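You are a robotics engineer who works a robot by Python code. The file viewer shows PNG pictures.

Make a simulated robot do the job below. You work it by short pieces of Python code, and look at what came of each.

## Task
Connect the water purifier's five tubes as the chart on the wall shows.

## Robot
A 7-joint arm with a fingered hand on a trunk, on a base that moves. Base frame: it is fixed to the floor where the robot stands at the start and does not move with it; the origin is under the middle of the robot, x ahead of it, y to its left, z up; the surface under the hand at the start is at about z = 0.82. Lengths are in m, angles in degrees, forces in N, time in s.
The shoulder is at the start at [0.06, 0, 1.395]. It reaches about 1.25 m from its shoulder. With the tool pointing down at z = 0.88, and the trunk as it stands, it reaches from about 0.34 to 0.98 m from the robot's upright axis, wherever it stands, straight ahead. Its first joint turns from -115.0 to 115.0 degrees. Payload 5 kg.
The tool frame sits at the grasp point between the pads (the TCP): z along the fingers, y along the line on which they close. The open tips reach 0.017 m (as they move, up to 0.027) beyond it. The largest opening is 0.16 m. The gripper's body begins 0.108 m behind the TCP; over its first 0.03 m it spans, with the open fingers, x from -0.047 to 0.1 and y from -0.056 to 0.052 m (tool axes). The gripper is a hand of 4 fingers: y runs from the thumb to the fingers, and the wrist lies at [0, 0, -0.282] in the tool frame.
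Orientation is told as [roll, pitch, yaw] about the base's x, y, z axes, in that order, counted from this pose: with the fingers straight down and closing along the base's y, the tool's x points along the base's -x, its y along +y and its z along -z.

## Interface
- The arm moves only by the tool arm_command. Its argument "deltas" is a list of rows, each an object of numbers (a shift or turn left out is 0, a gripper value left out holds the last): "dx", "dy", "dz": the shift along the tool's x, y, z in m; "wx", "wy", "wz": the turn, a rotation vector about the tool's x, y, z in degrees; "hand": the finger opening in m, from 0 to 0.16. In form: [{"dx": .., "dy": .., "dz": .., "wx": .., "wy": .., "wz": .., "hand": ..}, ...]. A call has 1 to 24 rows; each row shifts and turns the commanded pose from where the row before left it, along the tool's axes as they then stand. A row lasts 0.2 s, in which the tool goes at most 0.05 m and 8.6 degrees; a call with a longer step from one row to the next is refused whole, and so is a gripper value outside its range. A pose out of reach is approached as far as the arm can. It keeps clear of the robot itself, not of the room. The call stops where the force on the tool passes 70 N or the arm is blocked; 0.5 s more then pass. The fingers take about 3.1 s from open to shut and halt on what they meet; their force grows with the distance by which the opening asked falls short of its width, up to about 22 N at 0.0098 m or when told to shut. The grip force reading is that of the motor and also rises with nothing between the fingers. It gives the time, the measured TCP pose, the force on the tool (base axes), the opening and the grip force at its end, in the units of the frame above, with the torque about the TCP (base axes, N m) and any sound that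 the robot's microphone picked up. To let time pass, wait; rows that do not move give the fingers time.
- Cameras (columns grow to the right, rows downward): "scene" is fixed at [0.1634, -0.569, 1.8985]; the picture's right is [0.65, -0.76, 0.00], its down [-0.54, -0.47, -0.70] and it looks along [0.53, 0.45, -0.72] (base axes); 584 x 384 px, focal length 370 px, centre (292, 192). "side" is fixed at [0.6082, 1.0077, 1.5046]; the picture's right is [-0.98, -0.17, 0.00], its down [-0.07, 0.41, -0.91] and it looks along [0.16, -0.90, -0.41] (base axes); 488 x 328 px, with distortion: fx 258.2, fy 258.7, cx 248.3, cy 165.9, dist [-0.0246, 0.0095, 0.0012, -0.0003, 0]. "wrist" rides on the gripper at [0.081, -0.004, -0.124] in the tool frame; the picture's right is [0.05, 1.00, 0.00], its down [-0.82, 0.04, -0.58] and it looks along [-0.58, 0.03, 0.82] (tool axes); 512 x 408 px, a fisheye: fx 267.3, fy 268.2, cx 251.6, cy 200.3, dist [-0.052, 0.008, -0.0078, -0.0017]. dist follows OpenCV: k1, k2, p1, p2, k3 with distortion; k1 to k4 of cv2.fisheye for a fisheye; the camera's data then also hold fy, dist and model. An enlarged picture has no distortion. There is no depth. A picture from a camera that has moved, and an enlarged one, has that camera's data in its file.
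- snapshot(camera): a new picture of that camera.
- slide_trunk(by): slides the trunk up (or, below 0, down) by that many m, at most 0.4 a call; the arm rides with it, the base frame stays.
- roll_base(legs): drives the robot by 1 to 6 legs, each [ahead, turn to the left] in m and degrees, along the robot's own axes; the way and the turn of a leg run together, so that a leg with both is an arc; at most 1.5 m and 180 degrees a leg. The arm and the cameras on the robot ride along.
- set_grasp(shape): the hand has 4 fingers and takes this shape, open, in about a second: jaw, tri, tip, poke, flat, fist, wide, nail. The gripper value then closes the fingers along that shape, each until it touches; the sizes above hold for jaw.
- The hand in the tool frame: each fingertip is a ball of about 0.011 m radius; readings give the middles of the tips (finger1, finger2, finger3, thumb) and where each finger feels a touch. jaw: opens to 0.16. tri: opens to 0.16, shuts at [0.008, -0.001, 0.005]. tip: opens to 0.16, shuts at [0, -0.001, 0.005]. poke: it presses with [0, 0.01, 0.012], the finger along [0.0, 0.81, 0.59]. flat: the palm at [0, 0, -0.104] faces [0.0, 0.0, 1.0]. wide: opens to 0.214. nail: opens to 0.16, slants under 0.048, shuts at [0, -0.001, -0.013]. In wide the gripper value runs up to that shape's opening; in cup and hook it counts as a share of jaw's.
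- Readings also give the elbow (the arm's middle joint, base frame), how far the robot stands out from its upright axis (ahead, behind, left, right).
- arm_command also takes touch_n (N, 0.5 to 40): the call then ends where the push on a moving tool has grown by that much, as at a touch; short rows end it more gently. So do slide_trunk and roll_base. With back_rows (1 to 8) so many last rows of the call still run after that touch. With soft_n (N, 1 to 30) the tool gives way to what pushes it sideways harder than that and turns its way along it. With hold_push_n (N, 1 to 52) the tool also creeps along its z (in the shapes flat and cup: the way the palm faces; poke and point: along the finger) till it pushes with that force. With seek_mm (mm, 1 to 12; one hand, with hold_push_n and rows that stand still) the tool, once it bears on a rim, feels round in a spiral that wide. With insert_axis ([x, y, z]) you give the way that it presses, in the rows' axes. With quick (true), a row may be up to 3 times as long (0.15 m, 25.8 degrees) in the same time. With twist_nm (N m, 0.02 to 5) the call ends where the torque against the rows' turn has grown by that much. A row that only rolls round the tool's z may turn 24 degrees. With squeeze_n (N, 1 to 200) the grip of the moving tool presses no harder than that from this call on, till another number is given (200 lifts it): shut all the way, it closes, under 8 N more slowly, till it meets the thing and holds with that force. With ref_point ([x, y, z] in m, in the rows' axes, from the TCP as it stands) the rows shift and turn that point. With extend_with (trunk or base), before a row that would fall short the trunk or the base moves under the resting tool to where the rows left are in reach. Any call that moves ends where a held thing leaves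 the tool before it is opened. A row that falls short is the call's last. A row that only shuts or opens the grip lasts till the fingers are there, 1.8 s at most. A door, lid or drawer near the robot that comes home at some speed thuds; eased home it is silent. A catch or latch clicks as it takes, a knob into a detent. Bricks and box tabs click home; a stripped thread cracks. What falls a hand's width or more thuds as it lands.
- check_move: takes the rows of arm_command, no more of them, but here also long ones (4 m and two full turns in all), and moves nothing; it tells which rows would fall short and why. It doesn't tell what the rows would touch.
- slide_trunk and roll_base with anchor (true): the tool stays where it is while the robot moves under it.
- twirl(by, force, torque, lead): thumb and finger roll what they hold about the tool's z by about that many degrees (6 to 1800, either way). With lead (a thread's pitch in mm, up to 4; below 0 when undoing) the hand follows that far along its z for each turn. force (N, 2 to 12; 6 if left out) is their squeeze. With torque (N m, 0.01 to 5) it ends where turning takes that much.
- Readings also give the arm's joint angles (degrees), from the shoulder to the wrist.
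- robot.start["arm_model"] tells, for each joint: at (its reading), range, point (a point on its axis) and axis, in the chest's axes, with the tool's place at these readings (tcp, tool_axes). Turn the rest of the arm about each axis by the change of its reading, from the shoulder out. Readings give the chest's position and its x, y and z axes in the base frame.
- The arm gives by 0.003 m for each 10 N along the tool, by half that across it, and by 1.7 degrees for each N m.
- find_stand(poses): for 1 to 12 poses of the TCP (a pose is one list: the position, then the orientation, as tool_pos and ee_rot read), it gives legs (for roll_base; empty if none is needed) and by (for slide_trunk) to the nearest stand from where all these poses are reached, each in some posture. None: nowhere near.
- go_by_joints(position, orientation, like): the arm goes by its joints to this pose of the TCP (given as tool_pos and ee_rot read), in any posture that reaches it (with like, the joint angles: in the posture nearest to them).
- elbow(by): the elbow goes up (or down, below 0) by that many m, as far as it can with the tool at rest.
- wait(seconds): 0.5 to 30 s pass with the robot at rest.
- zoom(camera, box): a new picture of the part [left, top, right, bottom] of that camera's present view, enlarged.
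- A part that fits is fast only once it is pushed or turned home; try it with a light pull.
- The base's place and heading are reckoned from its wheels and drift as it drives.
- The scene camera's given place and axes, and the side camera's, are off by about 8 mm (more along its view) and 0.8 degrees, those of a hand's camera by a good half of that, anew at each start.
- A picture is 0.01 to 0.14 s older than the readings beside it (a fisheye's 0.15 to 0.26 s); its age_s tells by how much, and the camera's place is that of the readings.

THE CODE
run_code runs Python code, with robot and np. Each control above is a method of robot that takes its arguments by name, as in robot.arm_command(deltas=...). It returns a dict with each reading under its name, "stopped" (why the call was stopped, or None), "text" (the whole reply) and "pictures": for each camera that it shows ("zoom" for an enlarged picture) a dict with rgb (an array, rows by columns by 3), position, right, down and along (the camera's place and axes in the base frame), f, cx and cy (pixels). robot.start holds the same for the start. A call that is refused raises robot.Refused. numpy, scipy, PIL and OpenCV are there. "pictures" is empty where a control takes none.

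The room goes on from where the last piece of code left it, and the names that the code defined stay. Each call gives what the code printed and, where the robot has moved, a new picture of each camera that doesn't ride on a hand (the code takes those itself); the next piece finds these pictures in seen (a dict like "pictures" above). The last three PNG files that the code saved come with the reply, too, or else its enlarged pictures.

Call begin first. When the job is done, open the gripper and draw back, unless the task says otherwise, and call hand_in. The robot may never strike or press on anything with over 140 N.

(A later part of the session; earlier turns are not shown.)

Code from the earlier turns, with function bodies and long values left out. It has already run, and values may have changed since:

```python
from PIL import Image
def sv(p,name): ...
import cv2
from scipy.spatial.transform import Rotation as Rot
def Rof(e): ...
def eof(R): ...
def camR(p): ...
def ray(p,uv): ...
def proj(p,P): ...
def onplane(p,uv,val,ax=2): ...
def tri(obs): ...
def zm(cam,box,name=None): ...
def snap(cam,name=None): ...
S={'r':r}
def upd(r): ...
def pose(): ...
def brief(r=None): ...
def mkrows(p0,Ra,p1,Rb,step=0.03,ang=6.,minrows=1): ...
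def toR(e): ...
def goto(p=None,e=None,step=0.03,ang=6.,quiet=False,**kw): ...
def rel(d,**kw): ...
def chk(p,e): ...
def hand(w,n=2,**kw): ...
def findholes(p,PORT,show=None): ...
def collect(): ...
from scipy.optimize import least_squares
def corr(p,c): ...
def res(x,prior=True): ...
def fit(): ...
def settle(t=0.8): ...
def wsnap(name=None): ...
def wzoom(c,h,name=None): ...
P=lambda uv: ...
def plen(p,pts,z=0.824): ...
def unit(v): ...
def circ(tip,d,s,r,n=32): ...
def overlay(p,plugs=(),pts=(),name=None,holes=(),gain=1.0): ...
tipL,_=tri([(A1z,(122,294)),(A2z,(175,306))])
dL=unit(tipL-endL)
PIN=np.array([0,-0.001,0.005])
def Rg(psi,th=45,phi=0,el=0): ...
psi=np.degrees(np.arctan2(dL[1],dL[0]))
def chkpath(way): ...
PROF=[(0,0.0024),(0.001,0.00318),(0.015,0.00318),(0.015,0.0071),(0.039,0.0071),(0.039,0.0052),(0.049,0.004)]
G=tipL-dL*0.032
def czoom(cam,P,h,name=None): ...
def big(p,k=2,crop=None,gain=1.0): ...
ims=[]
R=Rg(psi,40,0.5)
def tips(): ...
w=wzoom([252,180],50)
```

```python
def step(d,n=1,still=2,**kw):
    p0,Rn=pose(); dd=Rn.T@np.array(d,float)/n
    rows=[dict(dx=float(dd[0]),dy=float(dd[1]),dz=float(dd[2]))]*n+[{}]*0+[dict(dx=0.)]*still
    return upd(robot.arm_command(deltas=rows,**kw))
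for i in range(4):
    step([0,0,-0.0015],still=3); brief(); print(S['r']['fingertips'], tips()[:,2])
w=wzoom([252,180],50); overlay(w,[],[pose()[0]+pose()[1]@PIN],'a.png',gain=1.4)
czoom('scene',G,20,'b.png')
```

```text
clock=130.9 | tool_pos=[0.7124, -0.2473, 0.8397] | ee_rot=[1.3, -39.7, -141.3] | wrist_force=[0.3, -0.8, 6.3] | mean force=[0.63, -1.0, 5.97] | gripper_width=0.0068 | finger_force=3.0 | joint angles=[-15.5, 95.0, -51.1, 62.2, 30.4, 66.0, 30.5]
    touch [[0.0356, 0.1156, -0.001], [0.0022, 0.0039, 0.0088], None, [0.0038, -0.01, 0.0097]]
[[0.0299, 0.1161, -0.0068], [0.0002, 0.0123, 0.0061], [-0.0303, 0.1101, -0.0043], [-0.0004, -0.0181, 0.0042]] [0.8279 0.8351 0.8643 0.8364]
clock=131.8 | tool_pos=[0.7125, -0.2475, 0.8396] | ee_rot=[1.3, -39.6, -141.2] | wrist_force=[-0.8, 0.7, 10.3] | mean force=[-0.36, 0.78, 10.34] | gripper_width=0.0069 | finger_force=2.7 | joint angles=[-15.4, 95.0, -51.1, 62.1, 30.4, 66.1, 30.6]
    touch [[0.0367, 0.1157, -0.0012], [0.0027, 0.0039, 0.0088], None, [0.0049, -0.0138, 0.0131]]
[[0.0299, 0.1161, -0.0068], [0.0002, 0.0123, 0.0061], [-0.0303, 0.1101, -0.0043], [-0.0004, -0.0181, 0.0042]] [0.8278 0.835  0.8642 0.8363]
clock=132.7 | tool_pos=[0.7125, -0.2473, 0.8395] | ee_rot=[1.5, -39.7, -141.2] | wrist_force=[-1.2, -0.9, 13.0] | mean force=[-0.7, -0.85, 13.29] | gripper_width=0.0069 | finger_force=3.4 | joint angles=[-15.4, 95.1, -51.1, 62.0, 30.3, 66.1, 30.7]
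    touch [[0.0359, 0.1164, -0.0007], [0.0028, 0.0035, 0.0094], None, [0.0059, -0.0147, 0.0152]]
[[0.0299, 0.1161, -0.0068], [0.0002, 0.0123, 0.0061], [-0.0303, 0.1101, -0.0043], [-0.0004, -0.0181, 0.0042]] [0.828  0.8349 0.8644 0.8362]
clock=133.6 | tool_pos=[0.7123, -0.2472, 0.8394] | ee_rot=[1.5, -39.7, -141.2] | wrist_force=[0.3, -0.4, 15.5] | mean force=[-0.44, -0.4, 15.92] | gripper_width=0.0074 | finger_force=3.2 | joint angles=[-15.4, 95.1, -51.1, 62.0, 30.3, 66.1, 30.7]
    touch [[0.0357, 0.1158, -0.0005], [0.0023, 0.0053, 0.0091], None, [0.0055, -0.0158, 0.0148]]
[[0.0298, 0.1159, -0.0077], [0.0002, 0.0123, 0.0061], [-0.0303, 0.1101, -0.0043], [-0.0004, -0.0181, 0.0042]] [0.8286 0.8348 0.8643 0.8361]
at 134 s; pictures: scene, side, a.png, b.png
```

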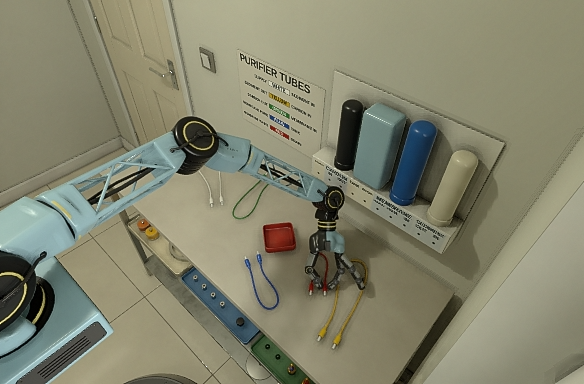

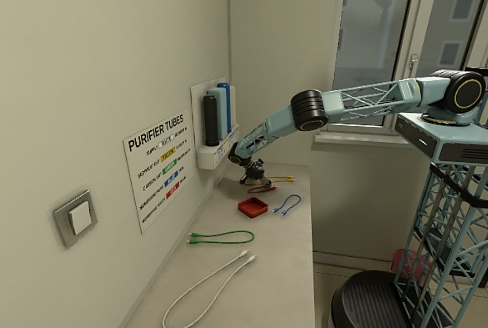

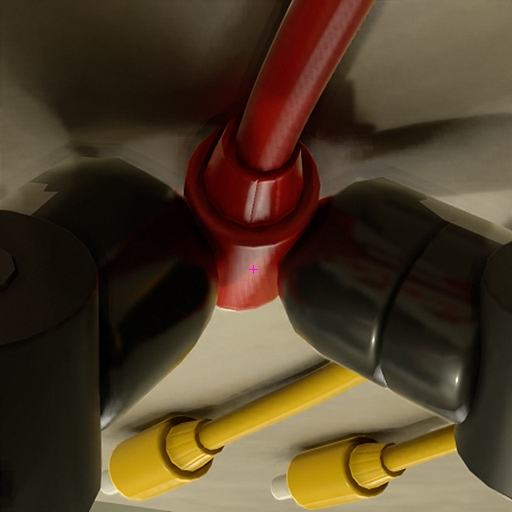

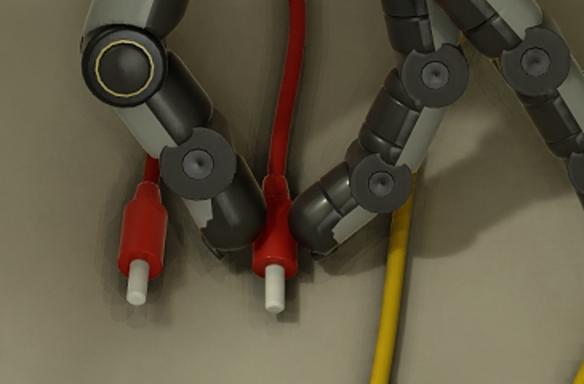

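```python
step([0,0,0.006],n=3); brief()
for i in range(4):
    r=step([0,0,0.004],n=2); brief(); print(S['r']['fingertips'])
    if r['stopped']: break
settle(3); brief(); print(S['r']['fingertips'])
w=wzoom([252,180],50); overlay(w,[],[pose()[0]+pose()[1]@PIN],'a.png',gain=1.4)
czoom('scene',G,20,'b.png'); czoom('side',G,20,'c.png')
```

```text
clock=134.7 | tool_pos=[0.7122, -0.2475, 0.8402] | ee_rot=[1.3, -39.5, -141.1] | wrist_force=[2.1, -0.7, 3.7] | mean force=[1.26, -0.67, 3.58] | gripper_width=0.0069 | finger_force=3.1 | joint angles=[-15.5, 94.8, -50.9, 62.4, 30.3, 65.9, 30.4]
    touch [[0.0361, 0.1152, -0.0007], [0.003, 0.0043, 0.0092], None, [0.0028, -0.0078, 0.0081]]
clock=135.6 | tool_pos=[0.7127, -0.2467, 0.8421] | ee_rot=[0.8, -39.7, -140.8] | wrist_force=[0.5, -0.7, 1.3] | mean force=[0.42, -0.57, 1.84] | gripper_width=0.0069 | finger_force=2.7 | joint angles=[-15.3, 94.6, -50.9, 62.3, 30.2, 66.3, 30.1]
    touch [[0.0362, 0.1137, 0.0014], [0.0029, 0.0036, 0.0098], None, [0.0024, -0.0079, 0.0087]]
[[0.0306, 0.1133, -0.0052], [0.0002, 0.0123, 0.0061], [-0.0303, 0.1101, -0.0043], [-0.0004, -0.0181, 0.0042]]
clock=136.5 | tool_pos=[0.7123, -0.247, 0.8457] | ee_rot=[0.1, -39.8, -140.4] | wrist_force=[0.1, -0.3, -0.1] | mean force=[-0.3, -0.21, -0.06] | gripper_width=0.0068 | finger_force=3.6 | joint angles=[-15.2, 94.3, -50.8, 62.4, 30.0, 66.7, 29.8]
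    touch [None, [0.0039, 0.0047, 0.0085], None, [0.0029, -0.0076, 0.0087]]
[[0.0307, 0.1126, -0.0045], [0.0002, 0.0123, 0.0061], [-0.0303, 0.1101, -0.0043], [-0.0004, -0.0181, 0.0042]]
clock=137.5 | stopped=stopped in row 3: the held thing left the tool; the commanded pose is now the measured one | tool_pos=[0.7123, -0.247, 0.8481] | ee_rot=[0.1, -39.8, -140.4] | wrist_force=[-0.2, -0.1, -0.2] | gripper_width=0.0001 | finger_force=2.8 | joint angles=[-15.2, 94.1, -50.8, 62.6, 29.9, 66.8, 29.8]
[[0.0297, 0.121, -0.0111], [-0.0002, 0.0077, 0.007], [-0.0306, 0.1243, -0.015], [0.0003, -0.0132, 0.0042]]
clock=140.5 | tool_pos=[0.7123, -0.247, 0.8481] | ee_rot=[0.1, -39.8, -140.4] | wrist_force=[0.3, 0.4, -0.3] | mean force=[-0.01, -0.12, -0.06] | gripper_width=0.0001 | finger_force=3.0 | joint angles=[-15.2, 94.1, -50.8, 62.6, 29.9, 66.8, 29.8]
[[0.0304, 0.1176, -0.0081], [0.0001, 0.0061, 0.0062], [-0.031, 0.1106, -0.003], [-0.0008, -0.0118, 0.0038]]
at 140 s; pictures: scene, side, a.png, b.png, c.png
```

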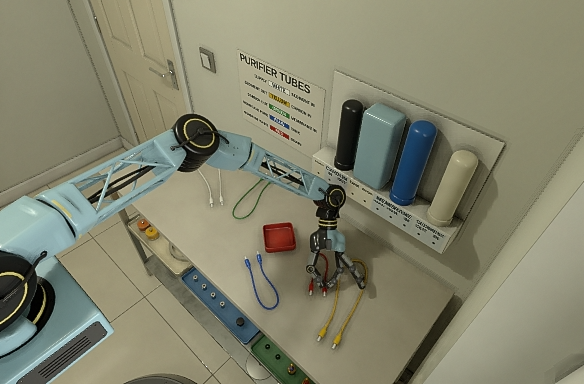

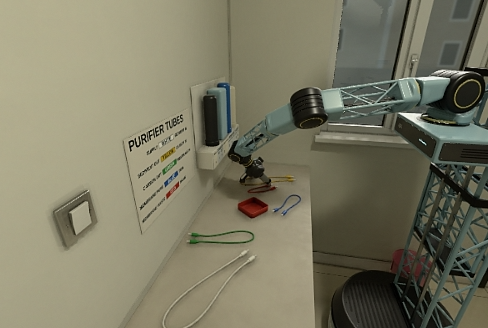

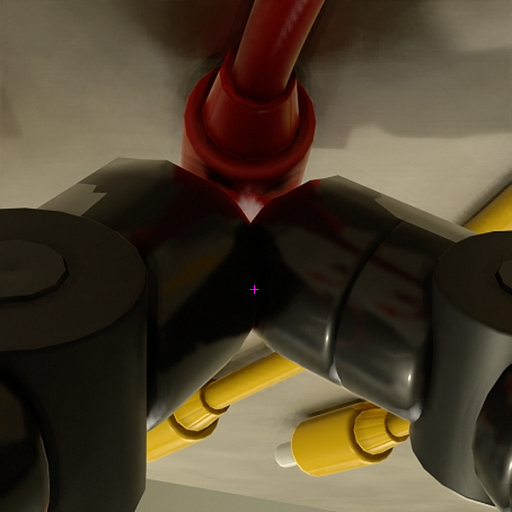

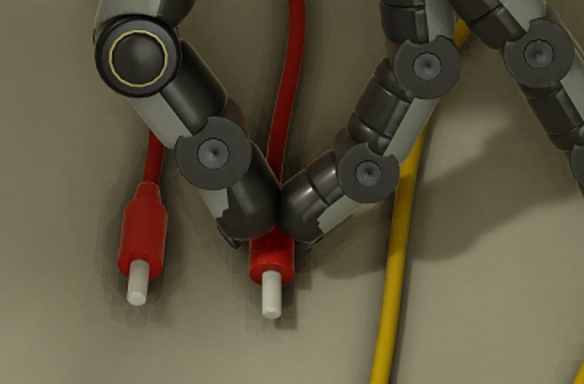

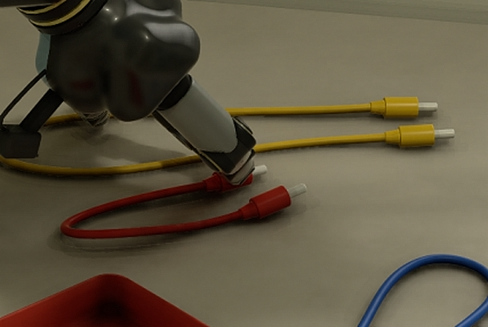

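```python
hand(0.02,1)
PINN=np.array([0,-0.001,-0.013])
goto([0.705,-0.25,0.90],Rg(psi,20,1.5),step=0.015,quiet=True)
upd(robot.set_grasp(shape='nail')); hand(0.026,2)
R=Rg(psi-2,20,1.5)
goto(G-R@PINN+[0,0,0.035],R,step=0.015); settle(); brief(); print(tips())
B1=wzoom(G,60); overlay(B1,[(tipL,dL)],[pose()[0]+pose()[1]@PINN,G],'a.png',gain=1.4)
czoom('scene',G,25,'b.png')
```

```text
clock=148.5 | tool_pos=[0.7041, -0.25, 0.8548] | ee_rot=[1.5, -20.1, -141.1] | wrist_force=[0.1, 0.4, -0.1] | gripper_width=0.0267 | finger_force=0.0 | joint angles=[-11.9, 81.3, -41.8, 81.0, 39.7, 45.6, 14.9]
clock=149.3 | tool_pos=[0.7042, -0.25, 0.855] | ee_rot=[1.4, -20.0, -141.1] | wrist_force=[1.1, 0.1, -0.1] | mean force=[-0.25, 0.09, 0.11] | gripper_width=0.0267 | finger_force=0.1 | joint angles=[-11.9, 81.3, -41.8, 81.1, 39.7, 45.4, 14.8]
[[ 0.8092 -0.3255  0.8617]
 [ 0.7228 -0.2655  0.8669]
 [ 0.7648 -0.3617  0.8823]
 [ 0.6912 -0.2256  0.8672]]
at 149 s; pictures: scene, side, a.png, b.png
```

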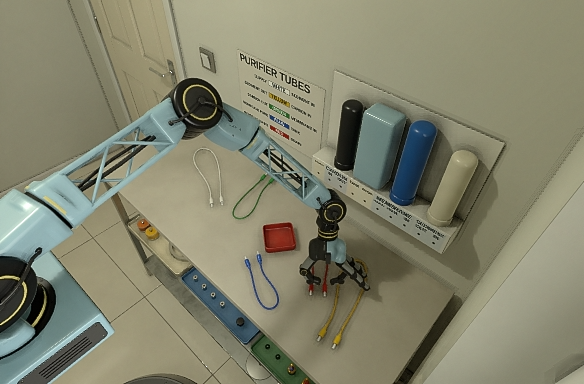

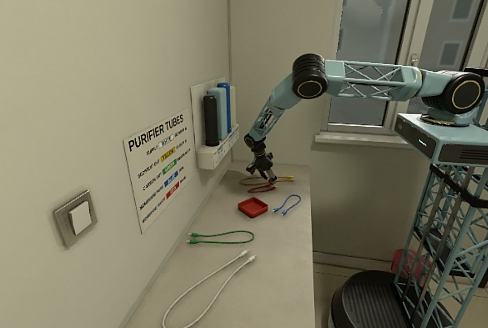

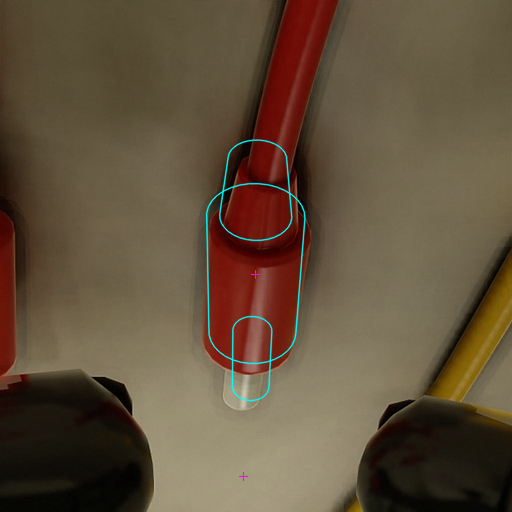

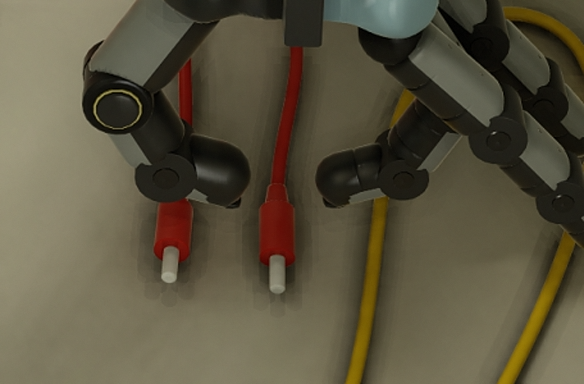

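```python
goto([0.69,-0.235,0.89],Rg(psi,15,0),step=0.015,quiet=True)
upd(robot.set_grasp(shape='tip')); hand(0.08,2)
Pc=np.array([0.678,-0.222,0.83])
goto([0.655,-0.245,0.865],Rg(psi,5,0),step=0.015); settle()
C1=wzoom(Pc,50)
goto([0.72,-0.22,0.865],Rg(psi,20,0),step=0.015); settle()
C2=wzoom(Pc,50)
Image.fromarray(np.hstack([overlay(p,gain=1.3) for p in (C1,C2)])).save('a.png')
```

```text
clock=155.0 | tool_pos=[0.6558, -0.2458, 0.8655] | ee_rot=[0.0, -5.2, -138.4] | wrist_force=[0.2, 0.1, 0.2] | gripper_width=0.08 | finger_force=0.1 | joint angles=[-0.2, 68.6, -27.0, 97.3, 48.2, 28.5, -7.8]
clock=157.2 | tool_pos=[0.7219, -0.2192, 0.8664] | ee_rot=[-0.4, -19.7, -138.7] | wrist_force=[-0.3, 0.1, -0.3] | gripper_width=0.08 | finger_force=0.0 | joint angles=[-13.0, 80.1, -40.7, 79.5, 37.5, 48.0, 16.1]
at 158 s; pictures: scene, side, a.png
```

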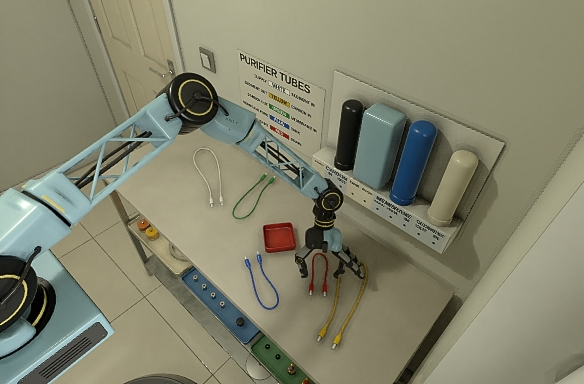

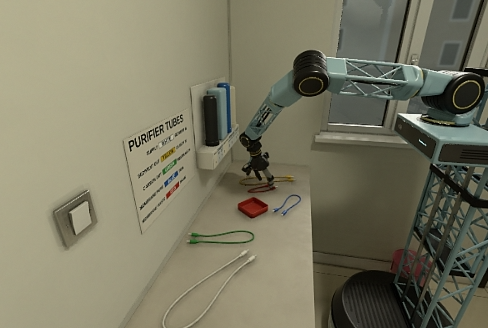

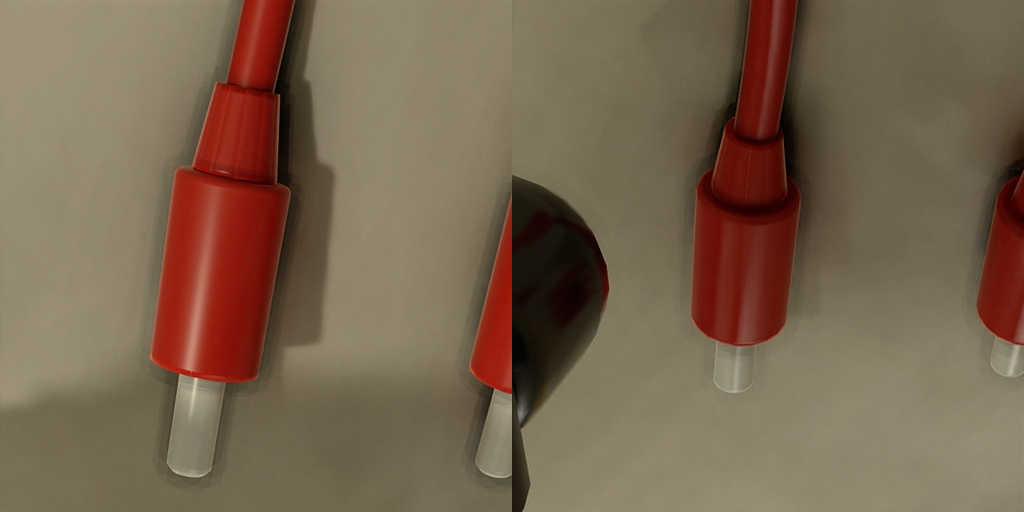

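```python
from scipy.ndimage import map_coordinates, gaussian_filter
def pproj(p,P):
    Q=(P-p['position'])@camR(p); return Q[...,:2]/Q[...,2:3]*p['f']+np.array([p['cx'],p['cy']])
def hull_pts(p,tip,d,i,j):
    Q=np.vstack([circ(tip,d,*PROF[k],n=48) for k in range(i,j+1)]); uv=pproj(p,Q)
    idx=cv2.convexHull(uv.astype(np.float32),returnPoints=False)[:,0]
    return Q[idx],uv[idx]
def silh(p,tip,d,sp=5):
    H=[hull_pts(p,tip,d,i,j) for i,j in [(0,2),(3,4),(5,6)]]; out=[]
    for k,(Q,uv) in enumerate(H):
        cen=uv.mean(0)
        for a in range(len(uv)):
            b=(a+1)%len(uv); e=uv[b]-uv[a]; L=np.linalg.norm(e)
            if L<1e-3: continue
            n=np.array([e[1],-e[0]])/L
            if n@(uv[a]-cen)<0: n=-n
            m=max(1,int(L/sp))
            for t in (np.arange(m)+.5)/m:
                u=uv[a]+e*t; X=Q[a]+(Q[b]-Q[a])*t
                if k==2 and (tip-X)@d>0.0485: continue
                if any(kk!=k and cv2.pointPolygonTest(H[kk][1].astype(np.float32),(float(u[0]),float(u[1])),True)>-2 for kk in range(3)): continue
                out.append((X,u,n,k,min(1,L/sp)))
    return out
def fitplug(ps,tip,d,ranges=(0.003,0.002,0.0012,0.0008,0.0006),sig=(0.004,0.15),cw=2.0,dark=None,verbose=True):
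    tip=np.array(tip,float);d=unit(d);tip0=tip.copy();d0=d.copy()
    labs=[gaussian_filter(cv2.cvtColor(np.asarray(p['rgb']).astype(np.float32)/255,cv2.COLOR_RGB2Lab),(1,1,0))*[1,cw,cw] for p in ps]
    for rg in ranges:
        M=[]
        for p,lab in zip(ps,labs):
            z=(tip-d*0.025-p['position'])@p['along']; ppm=p['f']/z; Rr=max(2,rg*ppm); ts=np.arange(-Rr,Rr+.01,0.5)
            for X,u,n,k,wt in silh(p,tip,d,sp=max(2,ppm*0.0007)):
                U=u+np.outer(ts,n)
                if U.min()<1 or U[:,0].max()>lab.shape[1]-2 or U[:,1].max()>lab.shape[0]-2: continue
                v=np.stack([map_coordinates(lab[...,c],[U[:,1],U[:,0]],order=1) for c in range(3)],1)
                if dark and v[-3:,0].mean()<dark: continue
                g=np.linalg.norm(np.gradient(v,axis=0),axis=1); j=int(np.argmax(g*(1-0.3*(ts/Rr)**2)))
                if j==0 or j==len(ts)-1 or g[j]<0.5: continue
                M.append((p,X,U[j],n,ppm,wt*min(1,g[j]/2)))
        c=tip-d*0.025
        def tf(x,X): return c+Rot.from_rotvec(x[3]*a1+x[4]*a2).apply(X-c)+x[:3]
        a1=unit(np.cross(d,[0.13,0.21,1]));a2=np.cross(d,a1)
        groups=[(p,[m for m in M if m[0] is p]) for p in ps]
        groups=[(p,np.array([m[1] for m in g]),np.array([m[2] for m in g]),np.array([m[3] for m in g]),np.array([np.sqrt(m[5])/max(1.,m[4]*0.00015) for m in g])) for p,g in groups if g]
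        def f(x):
            o=[((pproj(p,tf(x,X))-U)*N).sum(1)*w for p,X,U,N,w in groups]
            t2=tf(x,tip); d2=Rot.from_rotvec(x[3]*a1+x[4]*a2).apply(d)
            return np.concatenate(o+[(t2-tip0)/sig[0],(d2-d0)/sig[1]])
        s=least_squares(f,np.zeros(5),loss='cauchy',x_scale=[.001]*3+[.02]*2)
        tip=tf(s.x,tip); d=Rot.from_rotvec(s.x[3]*a1+s.x[4]*a2).apply(d)
    if verbose: print('tip',tip,'d',d,'heading %.1f elev %.1f'%(np.degrees(np.arctan2(d[1],d[0])),np.degrees(np.arcsin(d[2]))),'n',len(M),'med',np.round(np.median(abs(s.fun)),2))
    return tip,d
def show(ps,plugs=(),pts=(),holes=(),name='a.png',gain=1.3,H=512):
    ims=[overlay(p,plugs,pts,holes=holes,gain=gain) for p in ps]
    ims=[cv2.resize(im,(int(im.shape[1]*H/im.shape[0]),H),interpolation=cv2.INTER_CUBIC) for im in ims]
    Image.fromarray(np.hstack(ims)).save(name)
t0,_=tri([(C1,(190,468)),(C2,(733-512,380))]); e0,_=tri([(C1,(248,90)),(C2,(757-512,130))]); print(t0,e0)
tipR,dR=fitplug([C1,C2],t0,t0-e0); show([C1,C2],[(tipR,dR)])
```

```text
[ 0.6528 -0.2328  0.8337] [ 0.6926 -0.206   0.8237]
tip [ 0.6529 -0.233   0.8346] d [-0.8072 -0.5583  0.1916] heading -145.3 elev 11.0 n 265 med 0.98
at 158 s; pictures: a.png
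```

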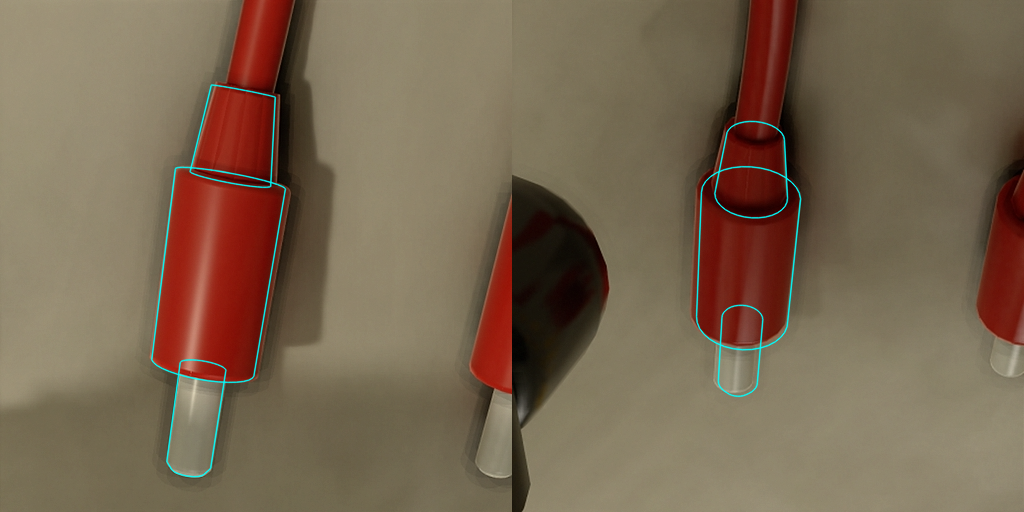

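```python
psi=np.degrees(np.arctan2(dR[1],dR[0])); G=tipR-dR*0.0225; G[2]=0.8345
R=Rg(psi,40,0.5)
hand(0.022,2)
goto(G-R@PIN+[0,0,0.03],R,step=0.015,quiet=True); settle()
goto(G-R@PIN+[0,0,0.012],R,step=0.006); settle()
w=wzoom([252,170],55); show([w,czoom('scene',G,22)],[],[])
overlay(w,[(tipR,dR)],[pose()[0]+pose()[1]@PIN,G],'b.png',gain=1.4)
```

```text
clock=163.0 | tool_pos=[0.6745, -0.2191, 0.8512] | ee_rot=[0.4, -40.1, -145.6] | wrist_force=[0.1, -1.1, -0.6] | gripper_width=0.0216 | finger_force=0.1 | joint angles=[-17.7, 91.0, -47.7, 70.0, 29.3, 65.3, 33.4]
at 164 s; pictures: scene, side, a.png, b.png
```

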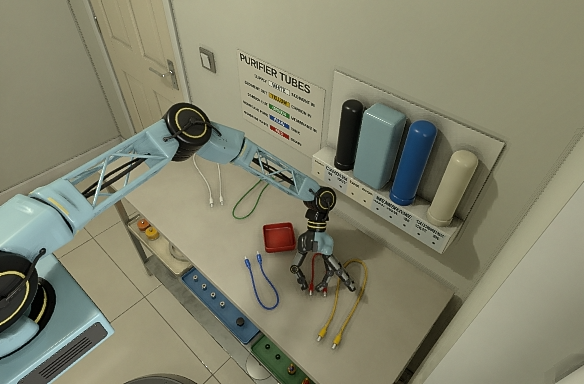

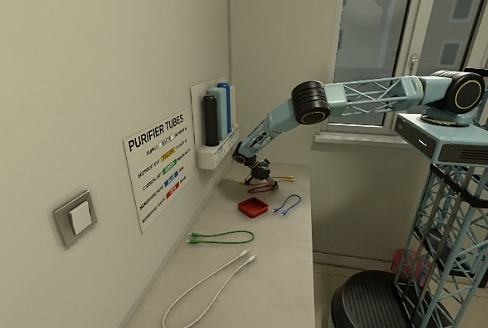

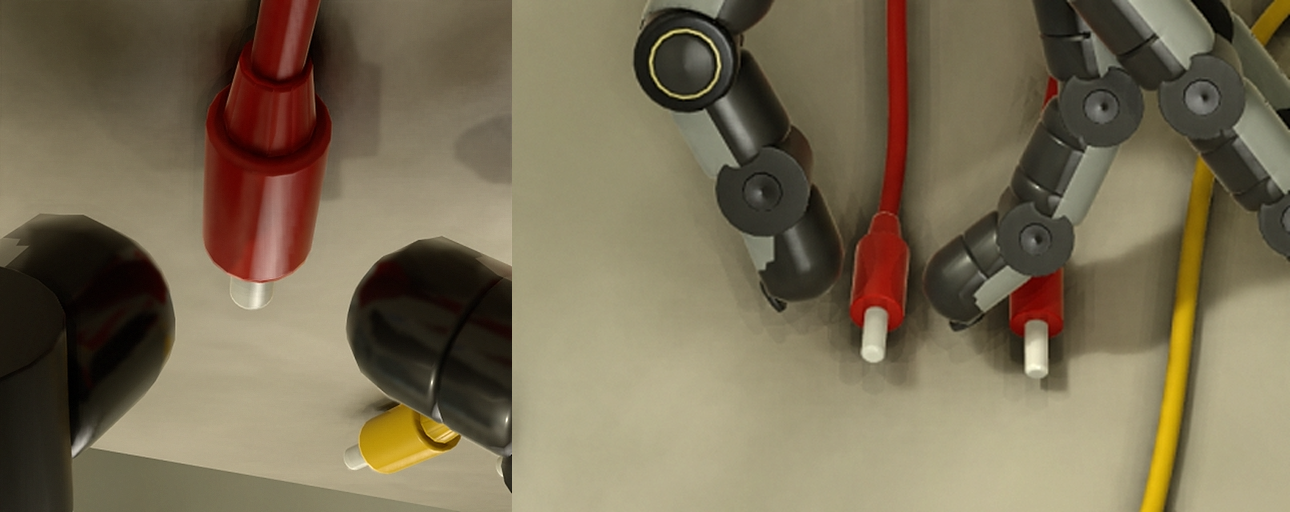

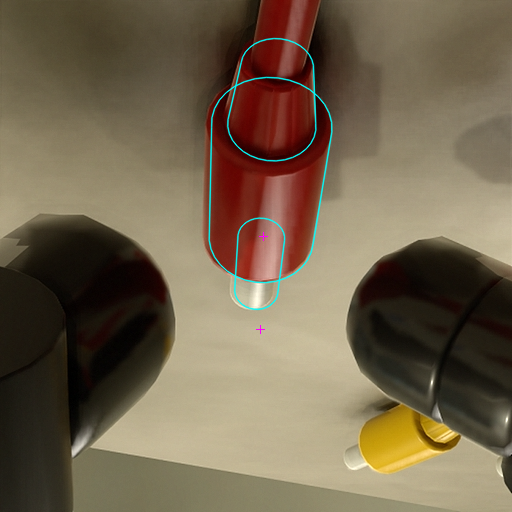

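```python
rel([0,0,-0.006],step=0.003,quiet=True)
r=rel([0,0,-0.012],step=0.002,touch_n=4); step([0,0,-0.001]); brief(); print(tips())
r=hand(0.0,2,squeeze_n=5); settle(); brief(); print(S['r']['fingertips']); print(tips())
w1=wzoom([252,180],50)
for i in range(6):
    r=step([0,0,0.004],n=2); brief(); print(S['r']['fingertips'])
    if r['stopped']: break
settle(3); brief(); print(S['r']['fingertips'])
w=wzoom([252,180],50); show([w1,w])
show([czoom('scene',G,22),czoom('side',G,22)],name='b.png')
```

```text
clock=166.4 | stopped=stopped in row 6: the force on the tool changed by as much as was asked; the commanded pose now lies on the row's line, as far along as the tool got | tool_pos=[0.6753, -0.2189, 0.8399] | ee_rot=[0.3, -40.2, -145.6] | wrist_force=[0.5, 0.7, 1.8] | gripper_width=0.0209 | finger_force=0.1 | joint angles=[-17.3, 91.9, -47.3, 68.8, 29.3, 65.3, 34.0]
    touch [None, None, None, [0.0077, -0.0249, 0.0187]]
clock=167.2 | tool_pos=[0.6753, -0.2195, 0.8384] | ee_rot=[0.2, -40.2, -145.5] | wrist_force=[0.8, -0.4, 5.8] | mean force=[0.35, 0.72, 4.94] | gripper_width=0.0217 | finger_force=0.1 | joint angles=[-17.2, 91.9, -47.3, 68.8, 29.3, 65.3, 33.9]
    touch [None, None, None, [0.0077, -0.0263, 0.0191]]
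[[ 0.7735 -0.3044  0.8311]
 [ 0.6841 -0.2398  0.8328]
 [ 0.7351 -0.3299  0.8691]
 [ 0.6603 -0.2018  0.8358]]
clock=169.5 | tool_pos=[0.6733, -0.2205, 0.841] | ee_rot=[1.3, -39.8, -146.2] | wrist_force=[1.4, 0.1, 6.0] | mean force=[1.06, 0.04, 6.76] | gripper_width=0.0092 | finger_force=5.4 | joint angles=[-17.7, 91.8, -47.5, 69.6, 29.4, 64.3, 34.2]
    touch [[0.036, 0.1165, -0.0003], [0.0016, 0.0044, 0.0071], None, [0.0031, -0.0138, 0.0115]]
[[0.0307, 0.1155, -0.0078], [0.0009, 0.014, 0.0061], [-0.0303, 0.1014, 0.0008], [0.0007, -0.0191, 0.004]]
[[ 0.7626 -0.2995  0.8294]
 [ 0.6787 -0.2339  0.836 ]
 [ 0.7112 -0.3172  0.8615]
 [ 0.6608 -0.206   0.8371]]
clock=170.6 | tool_pos=[0.6739, -0.2202, 0.8428] | ee_rot=[1.1, -39.9, -146.0] | wrist_force=[1.1, 0.1, 4.0] | mean force=[1.05, -0.63, 2.43] | gripper_width=0.0092 | finger_force=4.9 | joint angles=[-17.7, 91.6, -47.5, 69.8, 29.3, 64.4, 34.1]
    touch [[0.0355, 0.1134, 0.0007], [0.0007, 0.005, 0.0082], None, [0.0011, -0.0094, 0.0068]]
[[0.0299, 0.1135, -0.0053], [0.0009, 0.014, 0.0061], [-0.0308, 0.1009, 0.0019], [0.0007, -0.0191, 0.004]]
clock=171.9 | tool_pos=[0.674, -0.2191, 0.8454] | ee_rot=[0.6, -40.0, -145.8] | wrist_force=[1.0, -1.0, 1.9] | mean force=[0.79, 0.01, 0.96] | gripper_width=0.0092 | finger_force=4.7 | joint angles=[-17.7, 91.2, -47.4, 70.0, 29.2, 64.8, 33.8]
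    touch [[0.0362, 0.1059, 0.0062], [0.0006, 0.0062, 0.0064], None, [0.001, -0.0095, 0.0069]]
[[0.0305, 0.1059, -0.0005], [0.0009, 0.014, 0.0061], [-0.0293, 0.1029, 0.0012], [0.0007, -0.0191, 0.004]]
clock=173.0 | tool_pos=[0.674, -0.2194, 0.8488] | ee_rot=[0.7, -40.0, -145.7] | wrist_force=[0.2, -0.2, 1.5] | mean force=[0.31, -0.32, 0.78] | gripper_width=0.0091 | finger_force=5.1 | joint angles=[-17.6, 91.0, -47.4, 70.2, 29.1, 64.8, 33.7]
    touch [[0.036, 0.1016, 0.0075], [0.0019, 0.0059, 0.0063], None, [0.0017, -0.009, 0.0065]]
[[0.0306, 0.1018, 0.0004], [0.0009, 0.014, 0.0061], [-0.0303, 0.1003, 0.0028], [0.0007, -0.0191, 0.004]]
clock=174.1 | tool_pos=[0.6725, -0.2199, 0.8541] | ee_rot=[0.4, -40.1, -145.6] | wrist_force=[-0.2, 0.0, 0.8] | mean force=[0.15, 0.02, -0.02] | gripper_width=0.0091 | finger_force=2.7 | joint angles=[-17.8, 90.5, -47.4, 70.7, 28.9, 64.9, 33.4]
    touch [None, [0.0008, 0.0067, 0.0078], None, [0.0015, -0.0092, 0.0074]]
[[0.0299, 0.1079, -0.0027], [0.0008, 0.0142, 0.0064], [-0.03, 0.1075, -0.0028], [0.0007, -0.0191, 0.004]]
clock=175.2 | tool_pos=[0.6728, -0.2193, 0.8581] | ee_rot=[0.4, -40.1, -145.6] | wrist_force=[-0.6, 0.4, 0.3] | mean force=[0.4, -0.23, 0.11] | gripper_width=0.0091 | finger_force=3.5 | joint angles=[-17.8, 90.1, -47.5, 71.1, 28.8, 64.9, 33.3]
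    touch [None, [0.0008, 0.0064, 0.008], None, [0.0008, -0.0088, 0.0079]]
[[0.0297, 0.11, -0.0042], [0.0008, 0.0142, 0.0064], [-0.0295, 0.11, -0.0043], [0.0007, -0.0191, 0.004]]
clock=176.2 | tool_pos=[0.6736, -0.2201, 0.8625] | ee_rot=[0.4, -40.1, -145.6] | wrist_force=[0.3, -1.1, 0.5] | mean force=[0.03, 0.1, 0.2] | gripper_width=0.0091 | finger_force=3.0 | joint angles=[-17.8, 89.8, -47.6, 71.2, 28.6, 65.1, 33.1]
    touch [None, [0.0004, 0.0066, 0.0079], None, [0.0013, -0.0089, 0.0082]]
[[0.0297, 0.11, -0.0042], [0.0008, 0.0142, 0.0064], [-0.0295, 0.11, -0.0043], [0.0007, -0.0191, 0.004]]
clock=179.2 | tool_pos=[0.6736, -0.2201, 0.8624] | ee_rot=[0.4, -40.1, -145.6] | wrist_force=[-0.7, 0.1, -0.1] | mean force=[0.0, -0.08, -0.19] | gripper_width=0.0091 | finger_force=2.7 | joint angles=[-17.8, 89.8, -47.6, 71.2, 28.6, 65.1, 33.1]
    touch [None, [0.0019, 0.0067, 0.0081], None, [0.0012, -0.0096, 0.0082]]
[[0.0297, 0.11, -0.0042], [0.0008, 0.0142, 0.0064], [-0.0295, 0.11, -0.0043], [0.0007, -0.0191, 0.004]]
at 179 s; pictures: scene, side, a.png, b.png
```

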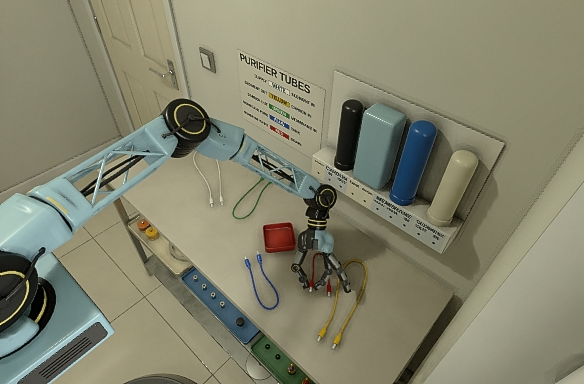

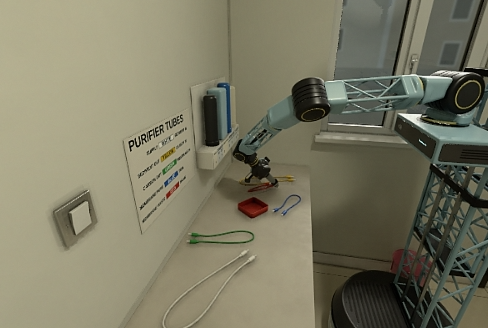

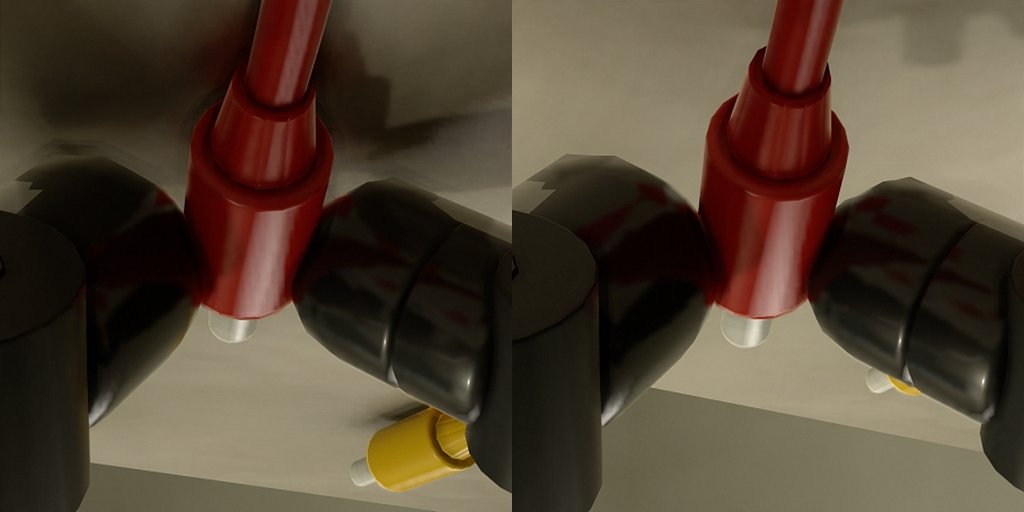

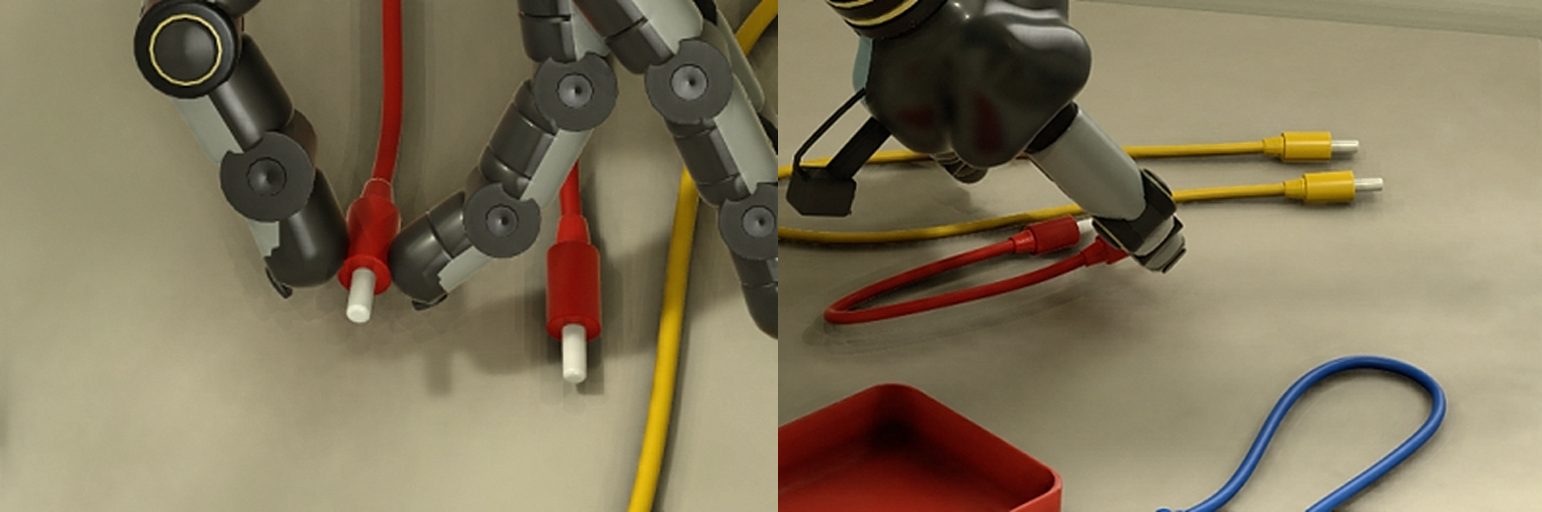

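```python
ws=[]
for i in range(3):
    r=rel([-0.005,0,0.025],step=0.005); print(S['r']['fingertips'])
    if r['stopped']: break
    settle(0.5); ws.append(wzoom([252,180],50))
show(ws)
show([czoom('scene',pose()[0]+[0.04,0,-0.03],45),czoom('side',pose()[0]+[0.04,0,-0.03],35)],name='b.png')
```

```text
clock=180.8 | tool_pos=[0.6686, -0.2199, 0.8871] | ee_rot=[0.5, -40.0, -145.6] | wrist_force=[-0.8, -0.5, 0.2] | gripper_width=0.0091 | finger_force=3.1 | joint angles=[-18.8, 87.2, -47.9, 74.5, 28.0, 64.6, 32.0]
    touch [None, [0.0007, 0.0061, 0.0078], None, [0.0004, -0.0096, 0.0077]]
[[0.0297, 0.11, -0.0042], [0.0008, 0.0142, 0.0064], [-0.0295, 0.11, -0.0043], [0.0007, -0.0191, 0.004]]
clock=182.9 | tool_pos=[0.6629, -0.2197, 0.911] | ee_rot=[0.3, -40.0, -145.5] | wrist_force=[0.6, -0.4, -0.2] | gripper_width=0.0091 | finger_force=3.5 | joint angles=[-19.6, 84.7, -48.3, 77.3, 27.2, 64.4, 31.2]
    touch [None, [0.0006, 0.0044, 0.0074], None, [0.0006, -0.0098, 0.0084]]
[[0.0297, 0.11, -0.0042], [0.0008, 0.0133, 0.0063], [-0.0295, 0.11, -0.0043], [0.0007, -0.0191, 0.004]]
clock=184.7 | stopped=stopped in row 1: the held thing left the tool; the commanded pose is now the measured one | tool_pos=[0.6632, -0.2198, 0.9107] | ee_rot=[0.3, -40.0, -145.5] | wrist_force=[0.0, -0.2, 0.0] | gripper_width=0.0 | finger_force=2.9 | joint angles=[-19.6, 84.8, -48.2, 77.3, 27.2, 64.4, 31.2]
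[[0.0299, 0.1224, -0.0134], [0.0002, 0.0078, 0.0074], [-0.0297, 0.124, -0.0139], [-0.0005, -0.0116, 0.0041]]
at 185 s; pictures: scene, side, a.png, b.png
```

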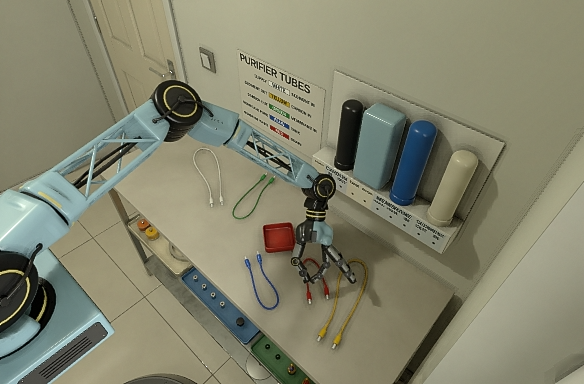

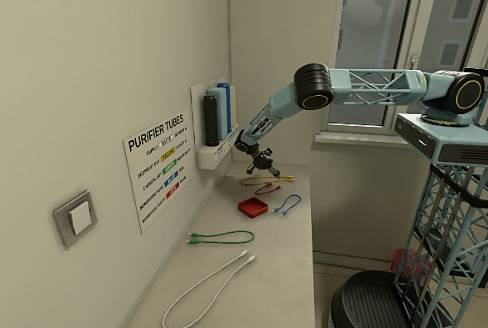

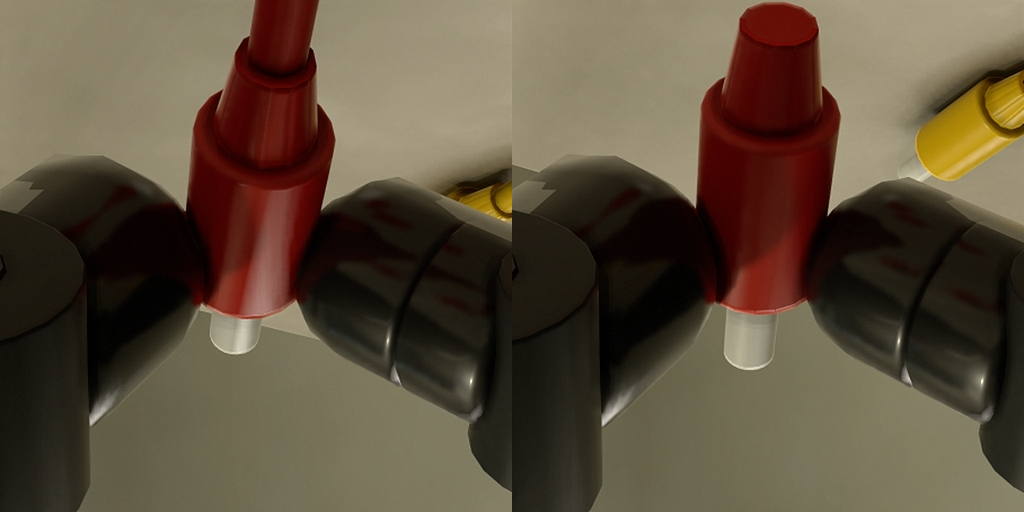

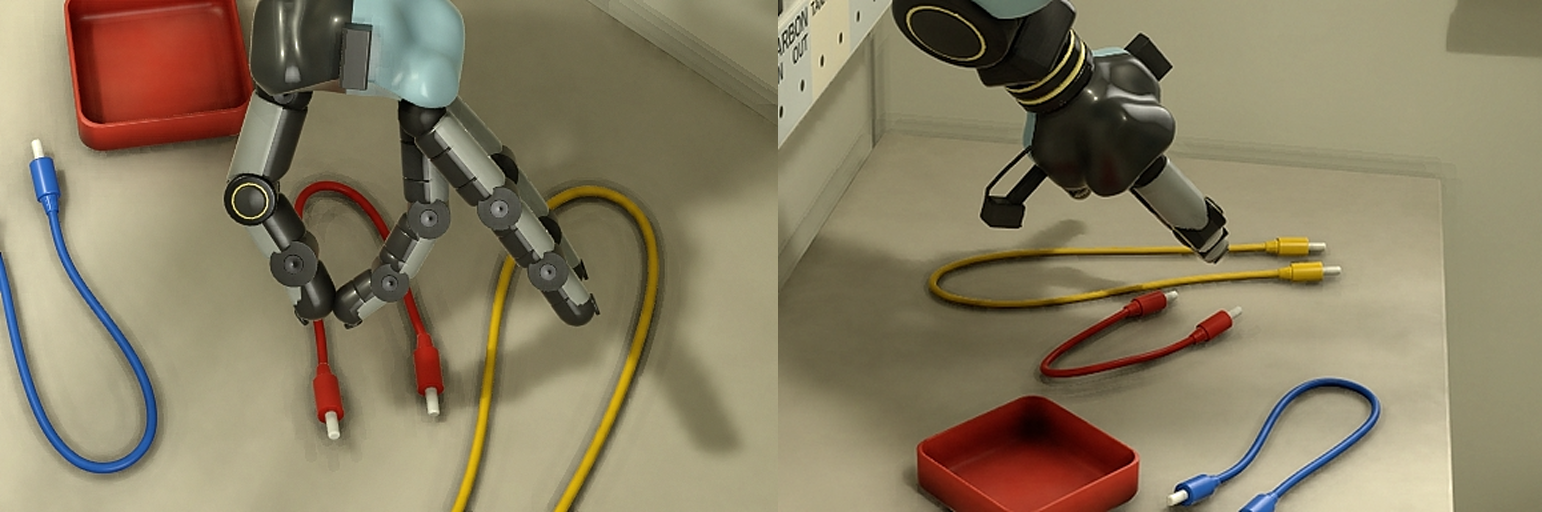

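```python
hand(0.08,2)
Pc=np.array([0.675,-0.235,0.835])
goto([0.645,-0.255,0.885],Rg(psi,5,0),step=0.015); settle()
C1=wzoom(Pc,75); F1=wsnap()
goto([0.72,-0.22,0.885],Rg(psi,20,0),step=0.015); settle()
C2=wzoom(Pc,75)
show([C1,C2]); show([czoom('scene',Pc,30),czoom('side',Pc,18)],name='b.png')
```

```text
clock=187.8 | tool_pos=[0.6445, -0.2532, 0.8856] | ee_rot=[0.2, -5.2, -145.2] | wrist_force=[-0.8, -0.1, 0.4] | gripper_width=0.0794 | finger_force=0.0 | joint angles=[1.3, 66.0, -26.5, 99.4, 46.1, 28.5, -1.2]
clock=190.3 | tool_pos=[0.7217, -0.2206, 0.8855] | ee_rot=[0.0, -20.0, -145.2] | wrist_force=[-0.8, -0.6, 0.3] | gripper_width=0.0795 | finger_force=0.1 | joint angles=[-11.5, 78.1, -39.6, 79.2, 35.0, 50.5, 23.0]
at 191 s; pictures: scene, side, a.png, b.png
```

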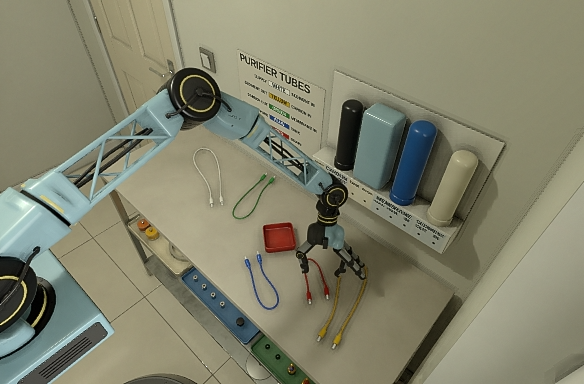

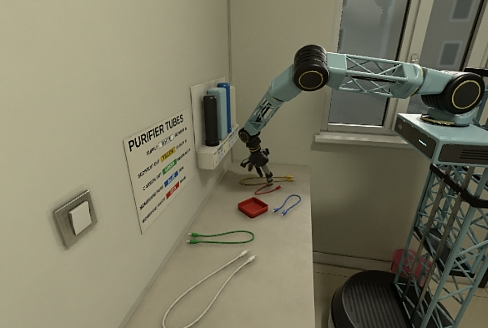

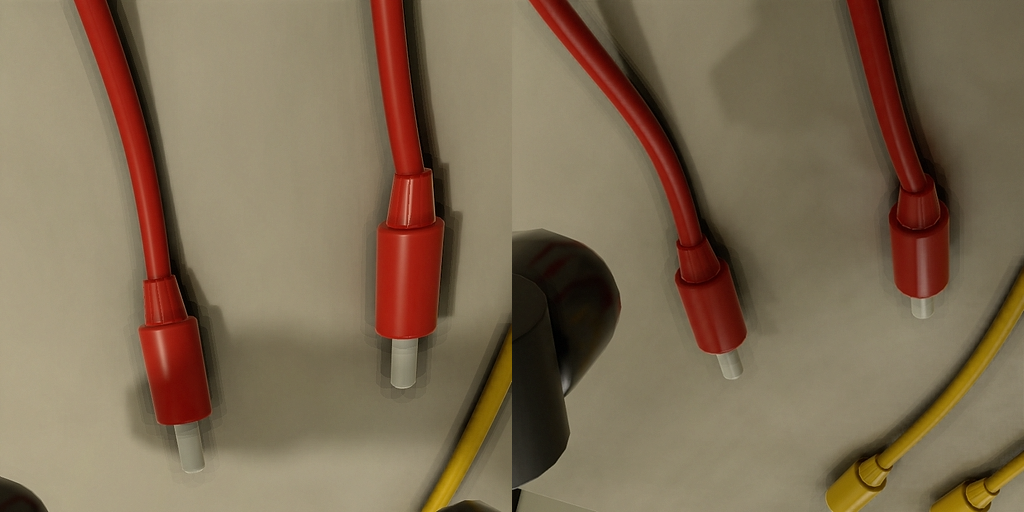

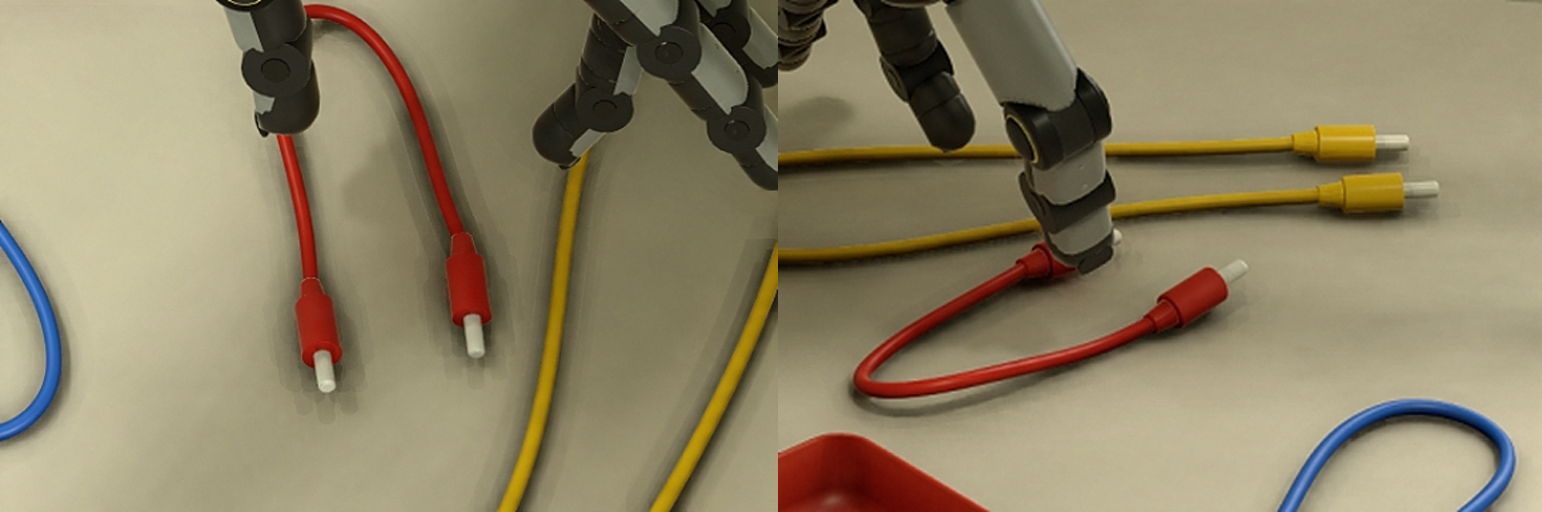

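```python
def init2(p1,p2,t1,t2,e1,e2):
    t0,r1=tri([(p1,t1),(p2,t2)]); e0,r2=tri([(p1,e1),(p2,e2)]); print('init',t0,e0,r1,r2,np.linalg.norm(t0-e0)); return t0,unit(t0-e0)
tipR,dR=fitplug([C1,C2],*init2(C1,C2,(192,466),(733-512,370),(158,279),(692-512,245)))
tipL,dL=fitplug([C1,C2],*init2(C1,C2,(403,381),(921-512,309),(410,174),(914-512,187)))
show([C1,C2],[(tipR,dR),(tipL,dL)])
```

```text
init [ 0.6331 -0.2479  0.8381] [ 0.6649 -0.2152  0.8301] [0.0003, 0.0003] [0.0003, 0.0003] 0.04633046102556953
tip [ 0.6337 -0.2479  0.8394] d [-0.7121 -0.6957  0.0939] heading -135.7 elev 5.4 n 266 med 0.4
init [ 0.6827 -0.2783  0.831 ] [ 0.7156 -0.2457  0.8311] [0.0004, 0.0004] [0.0001, 0.0001] 0.04626858042116245
tip [ 0.6821 -0.2793  0.8307] d [-0.7148 -0.6989 -0.0231] heading -135.6 elev -1.3 n 280 med 0.21
at 191 s; pictures: a.png
```

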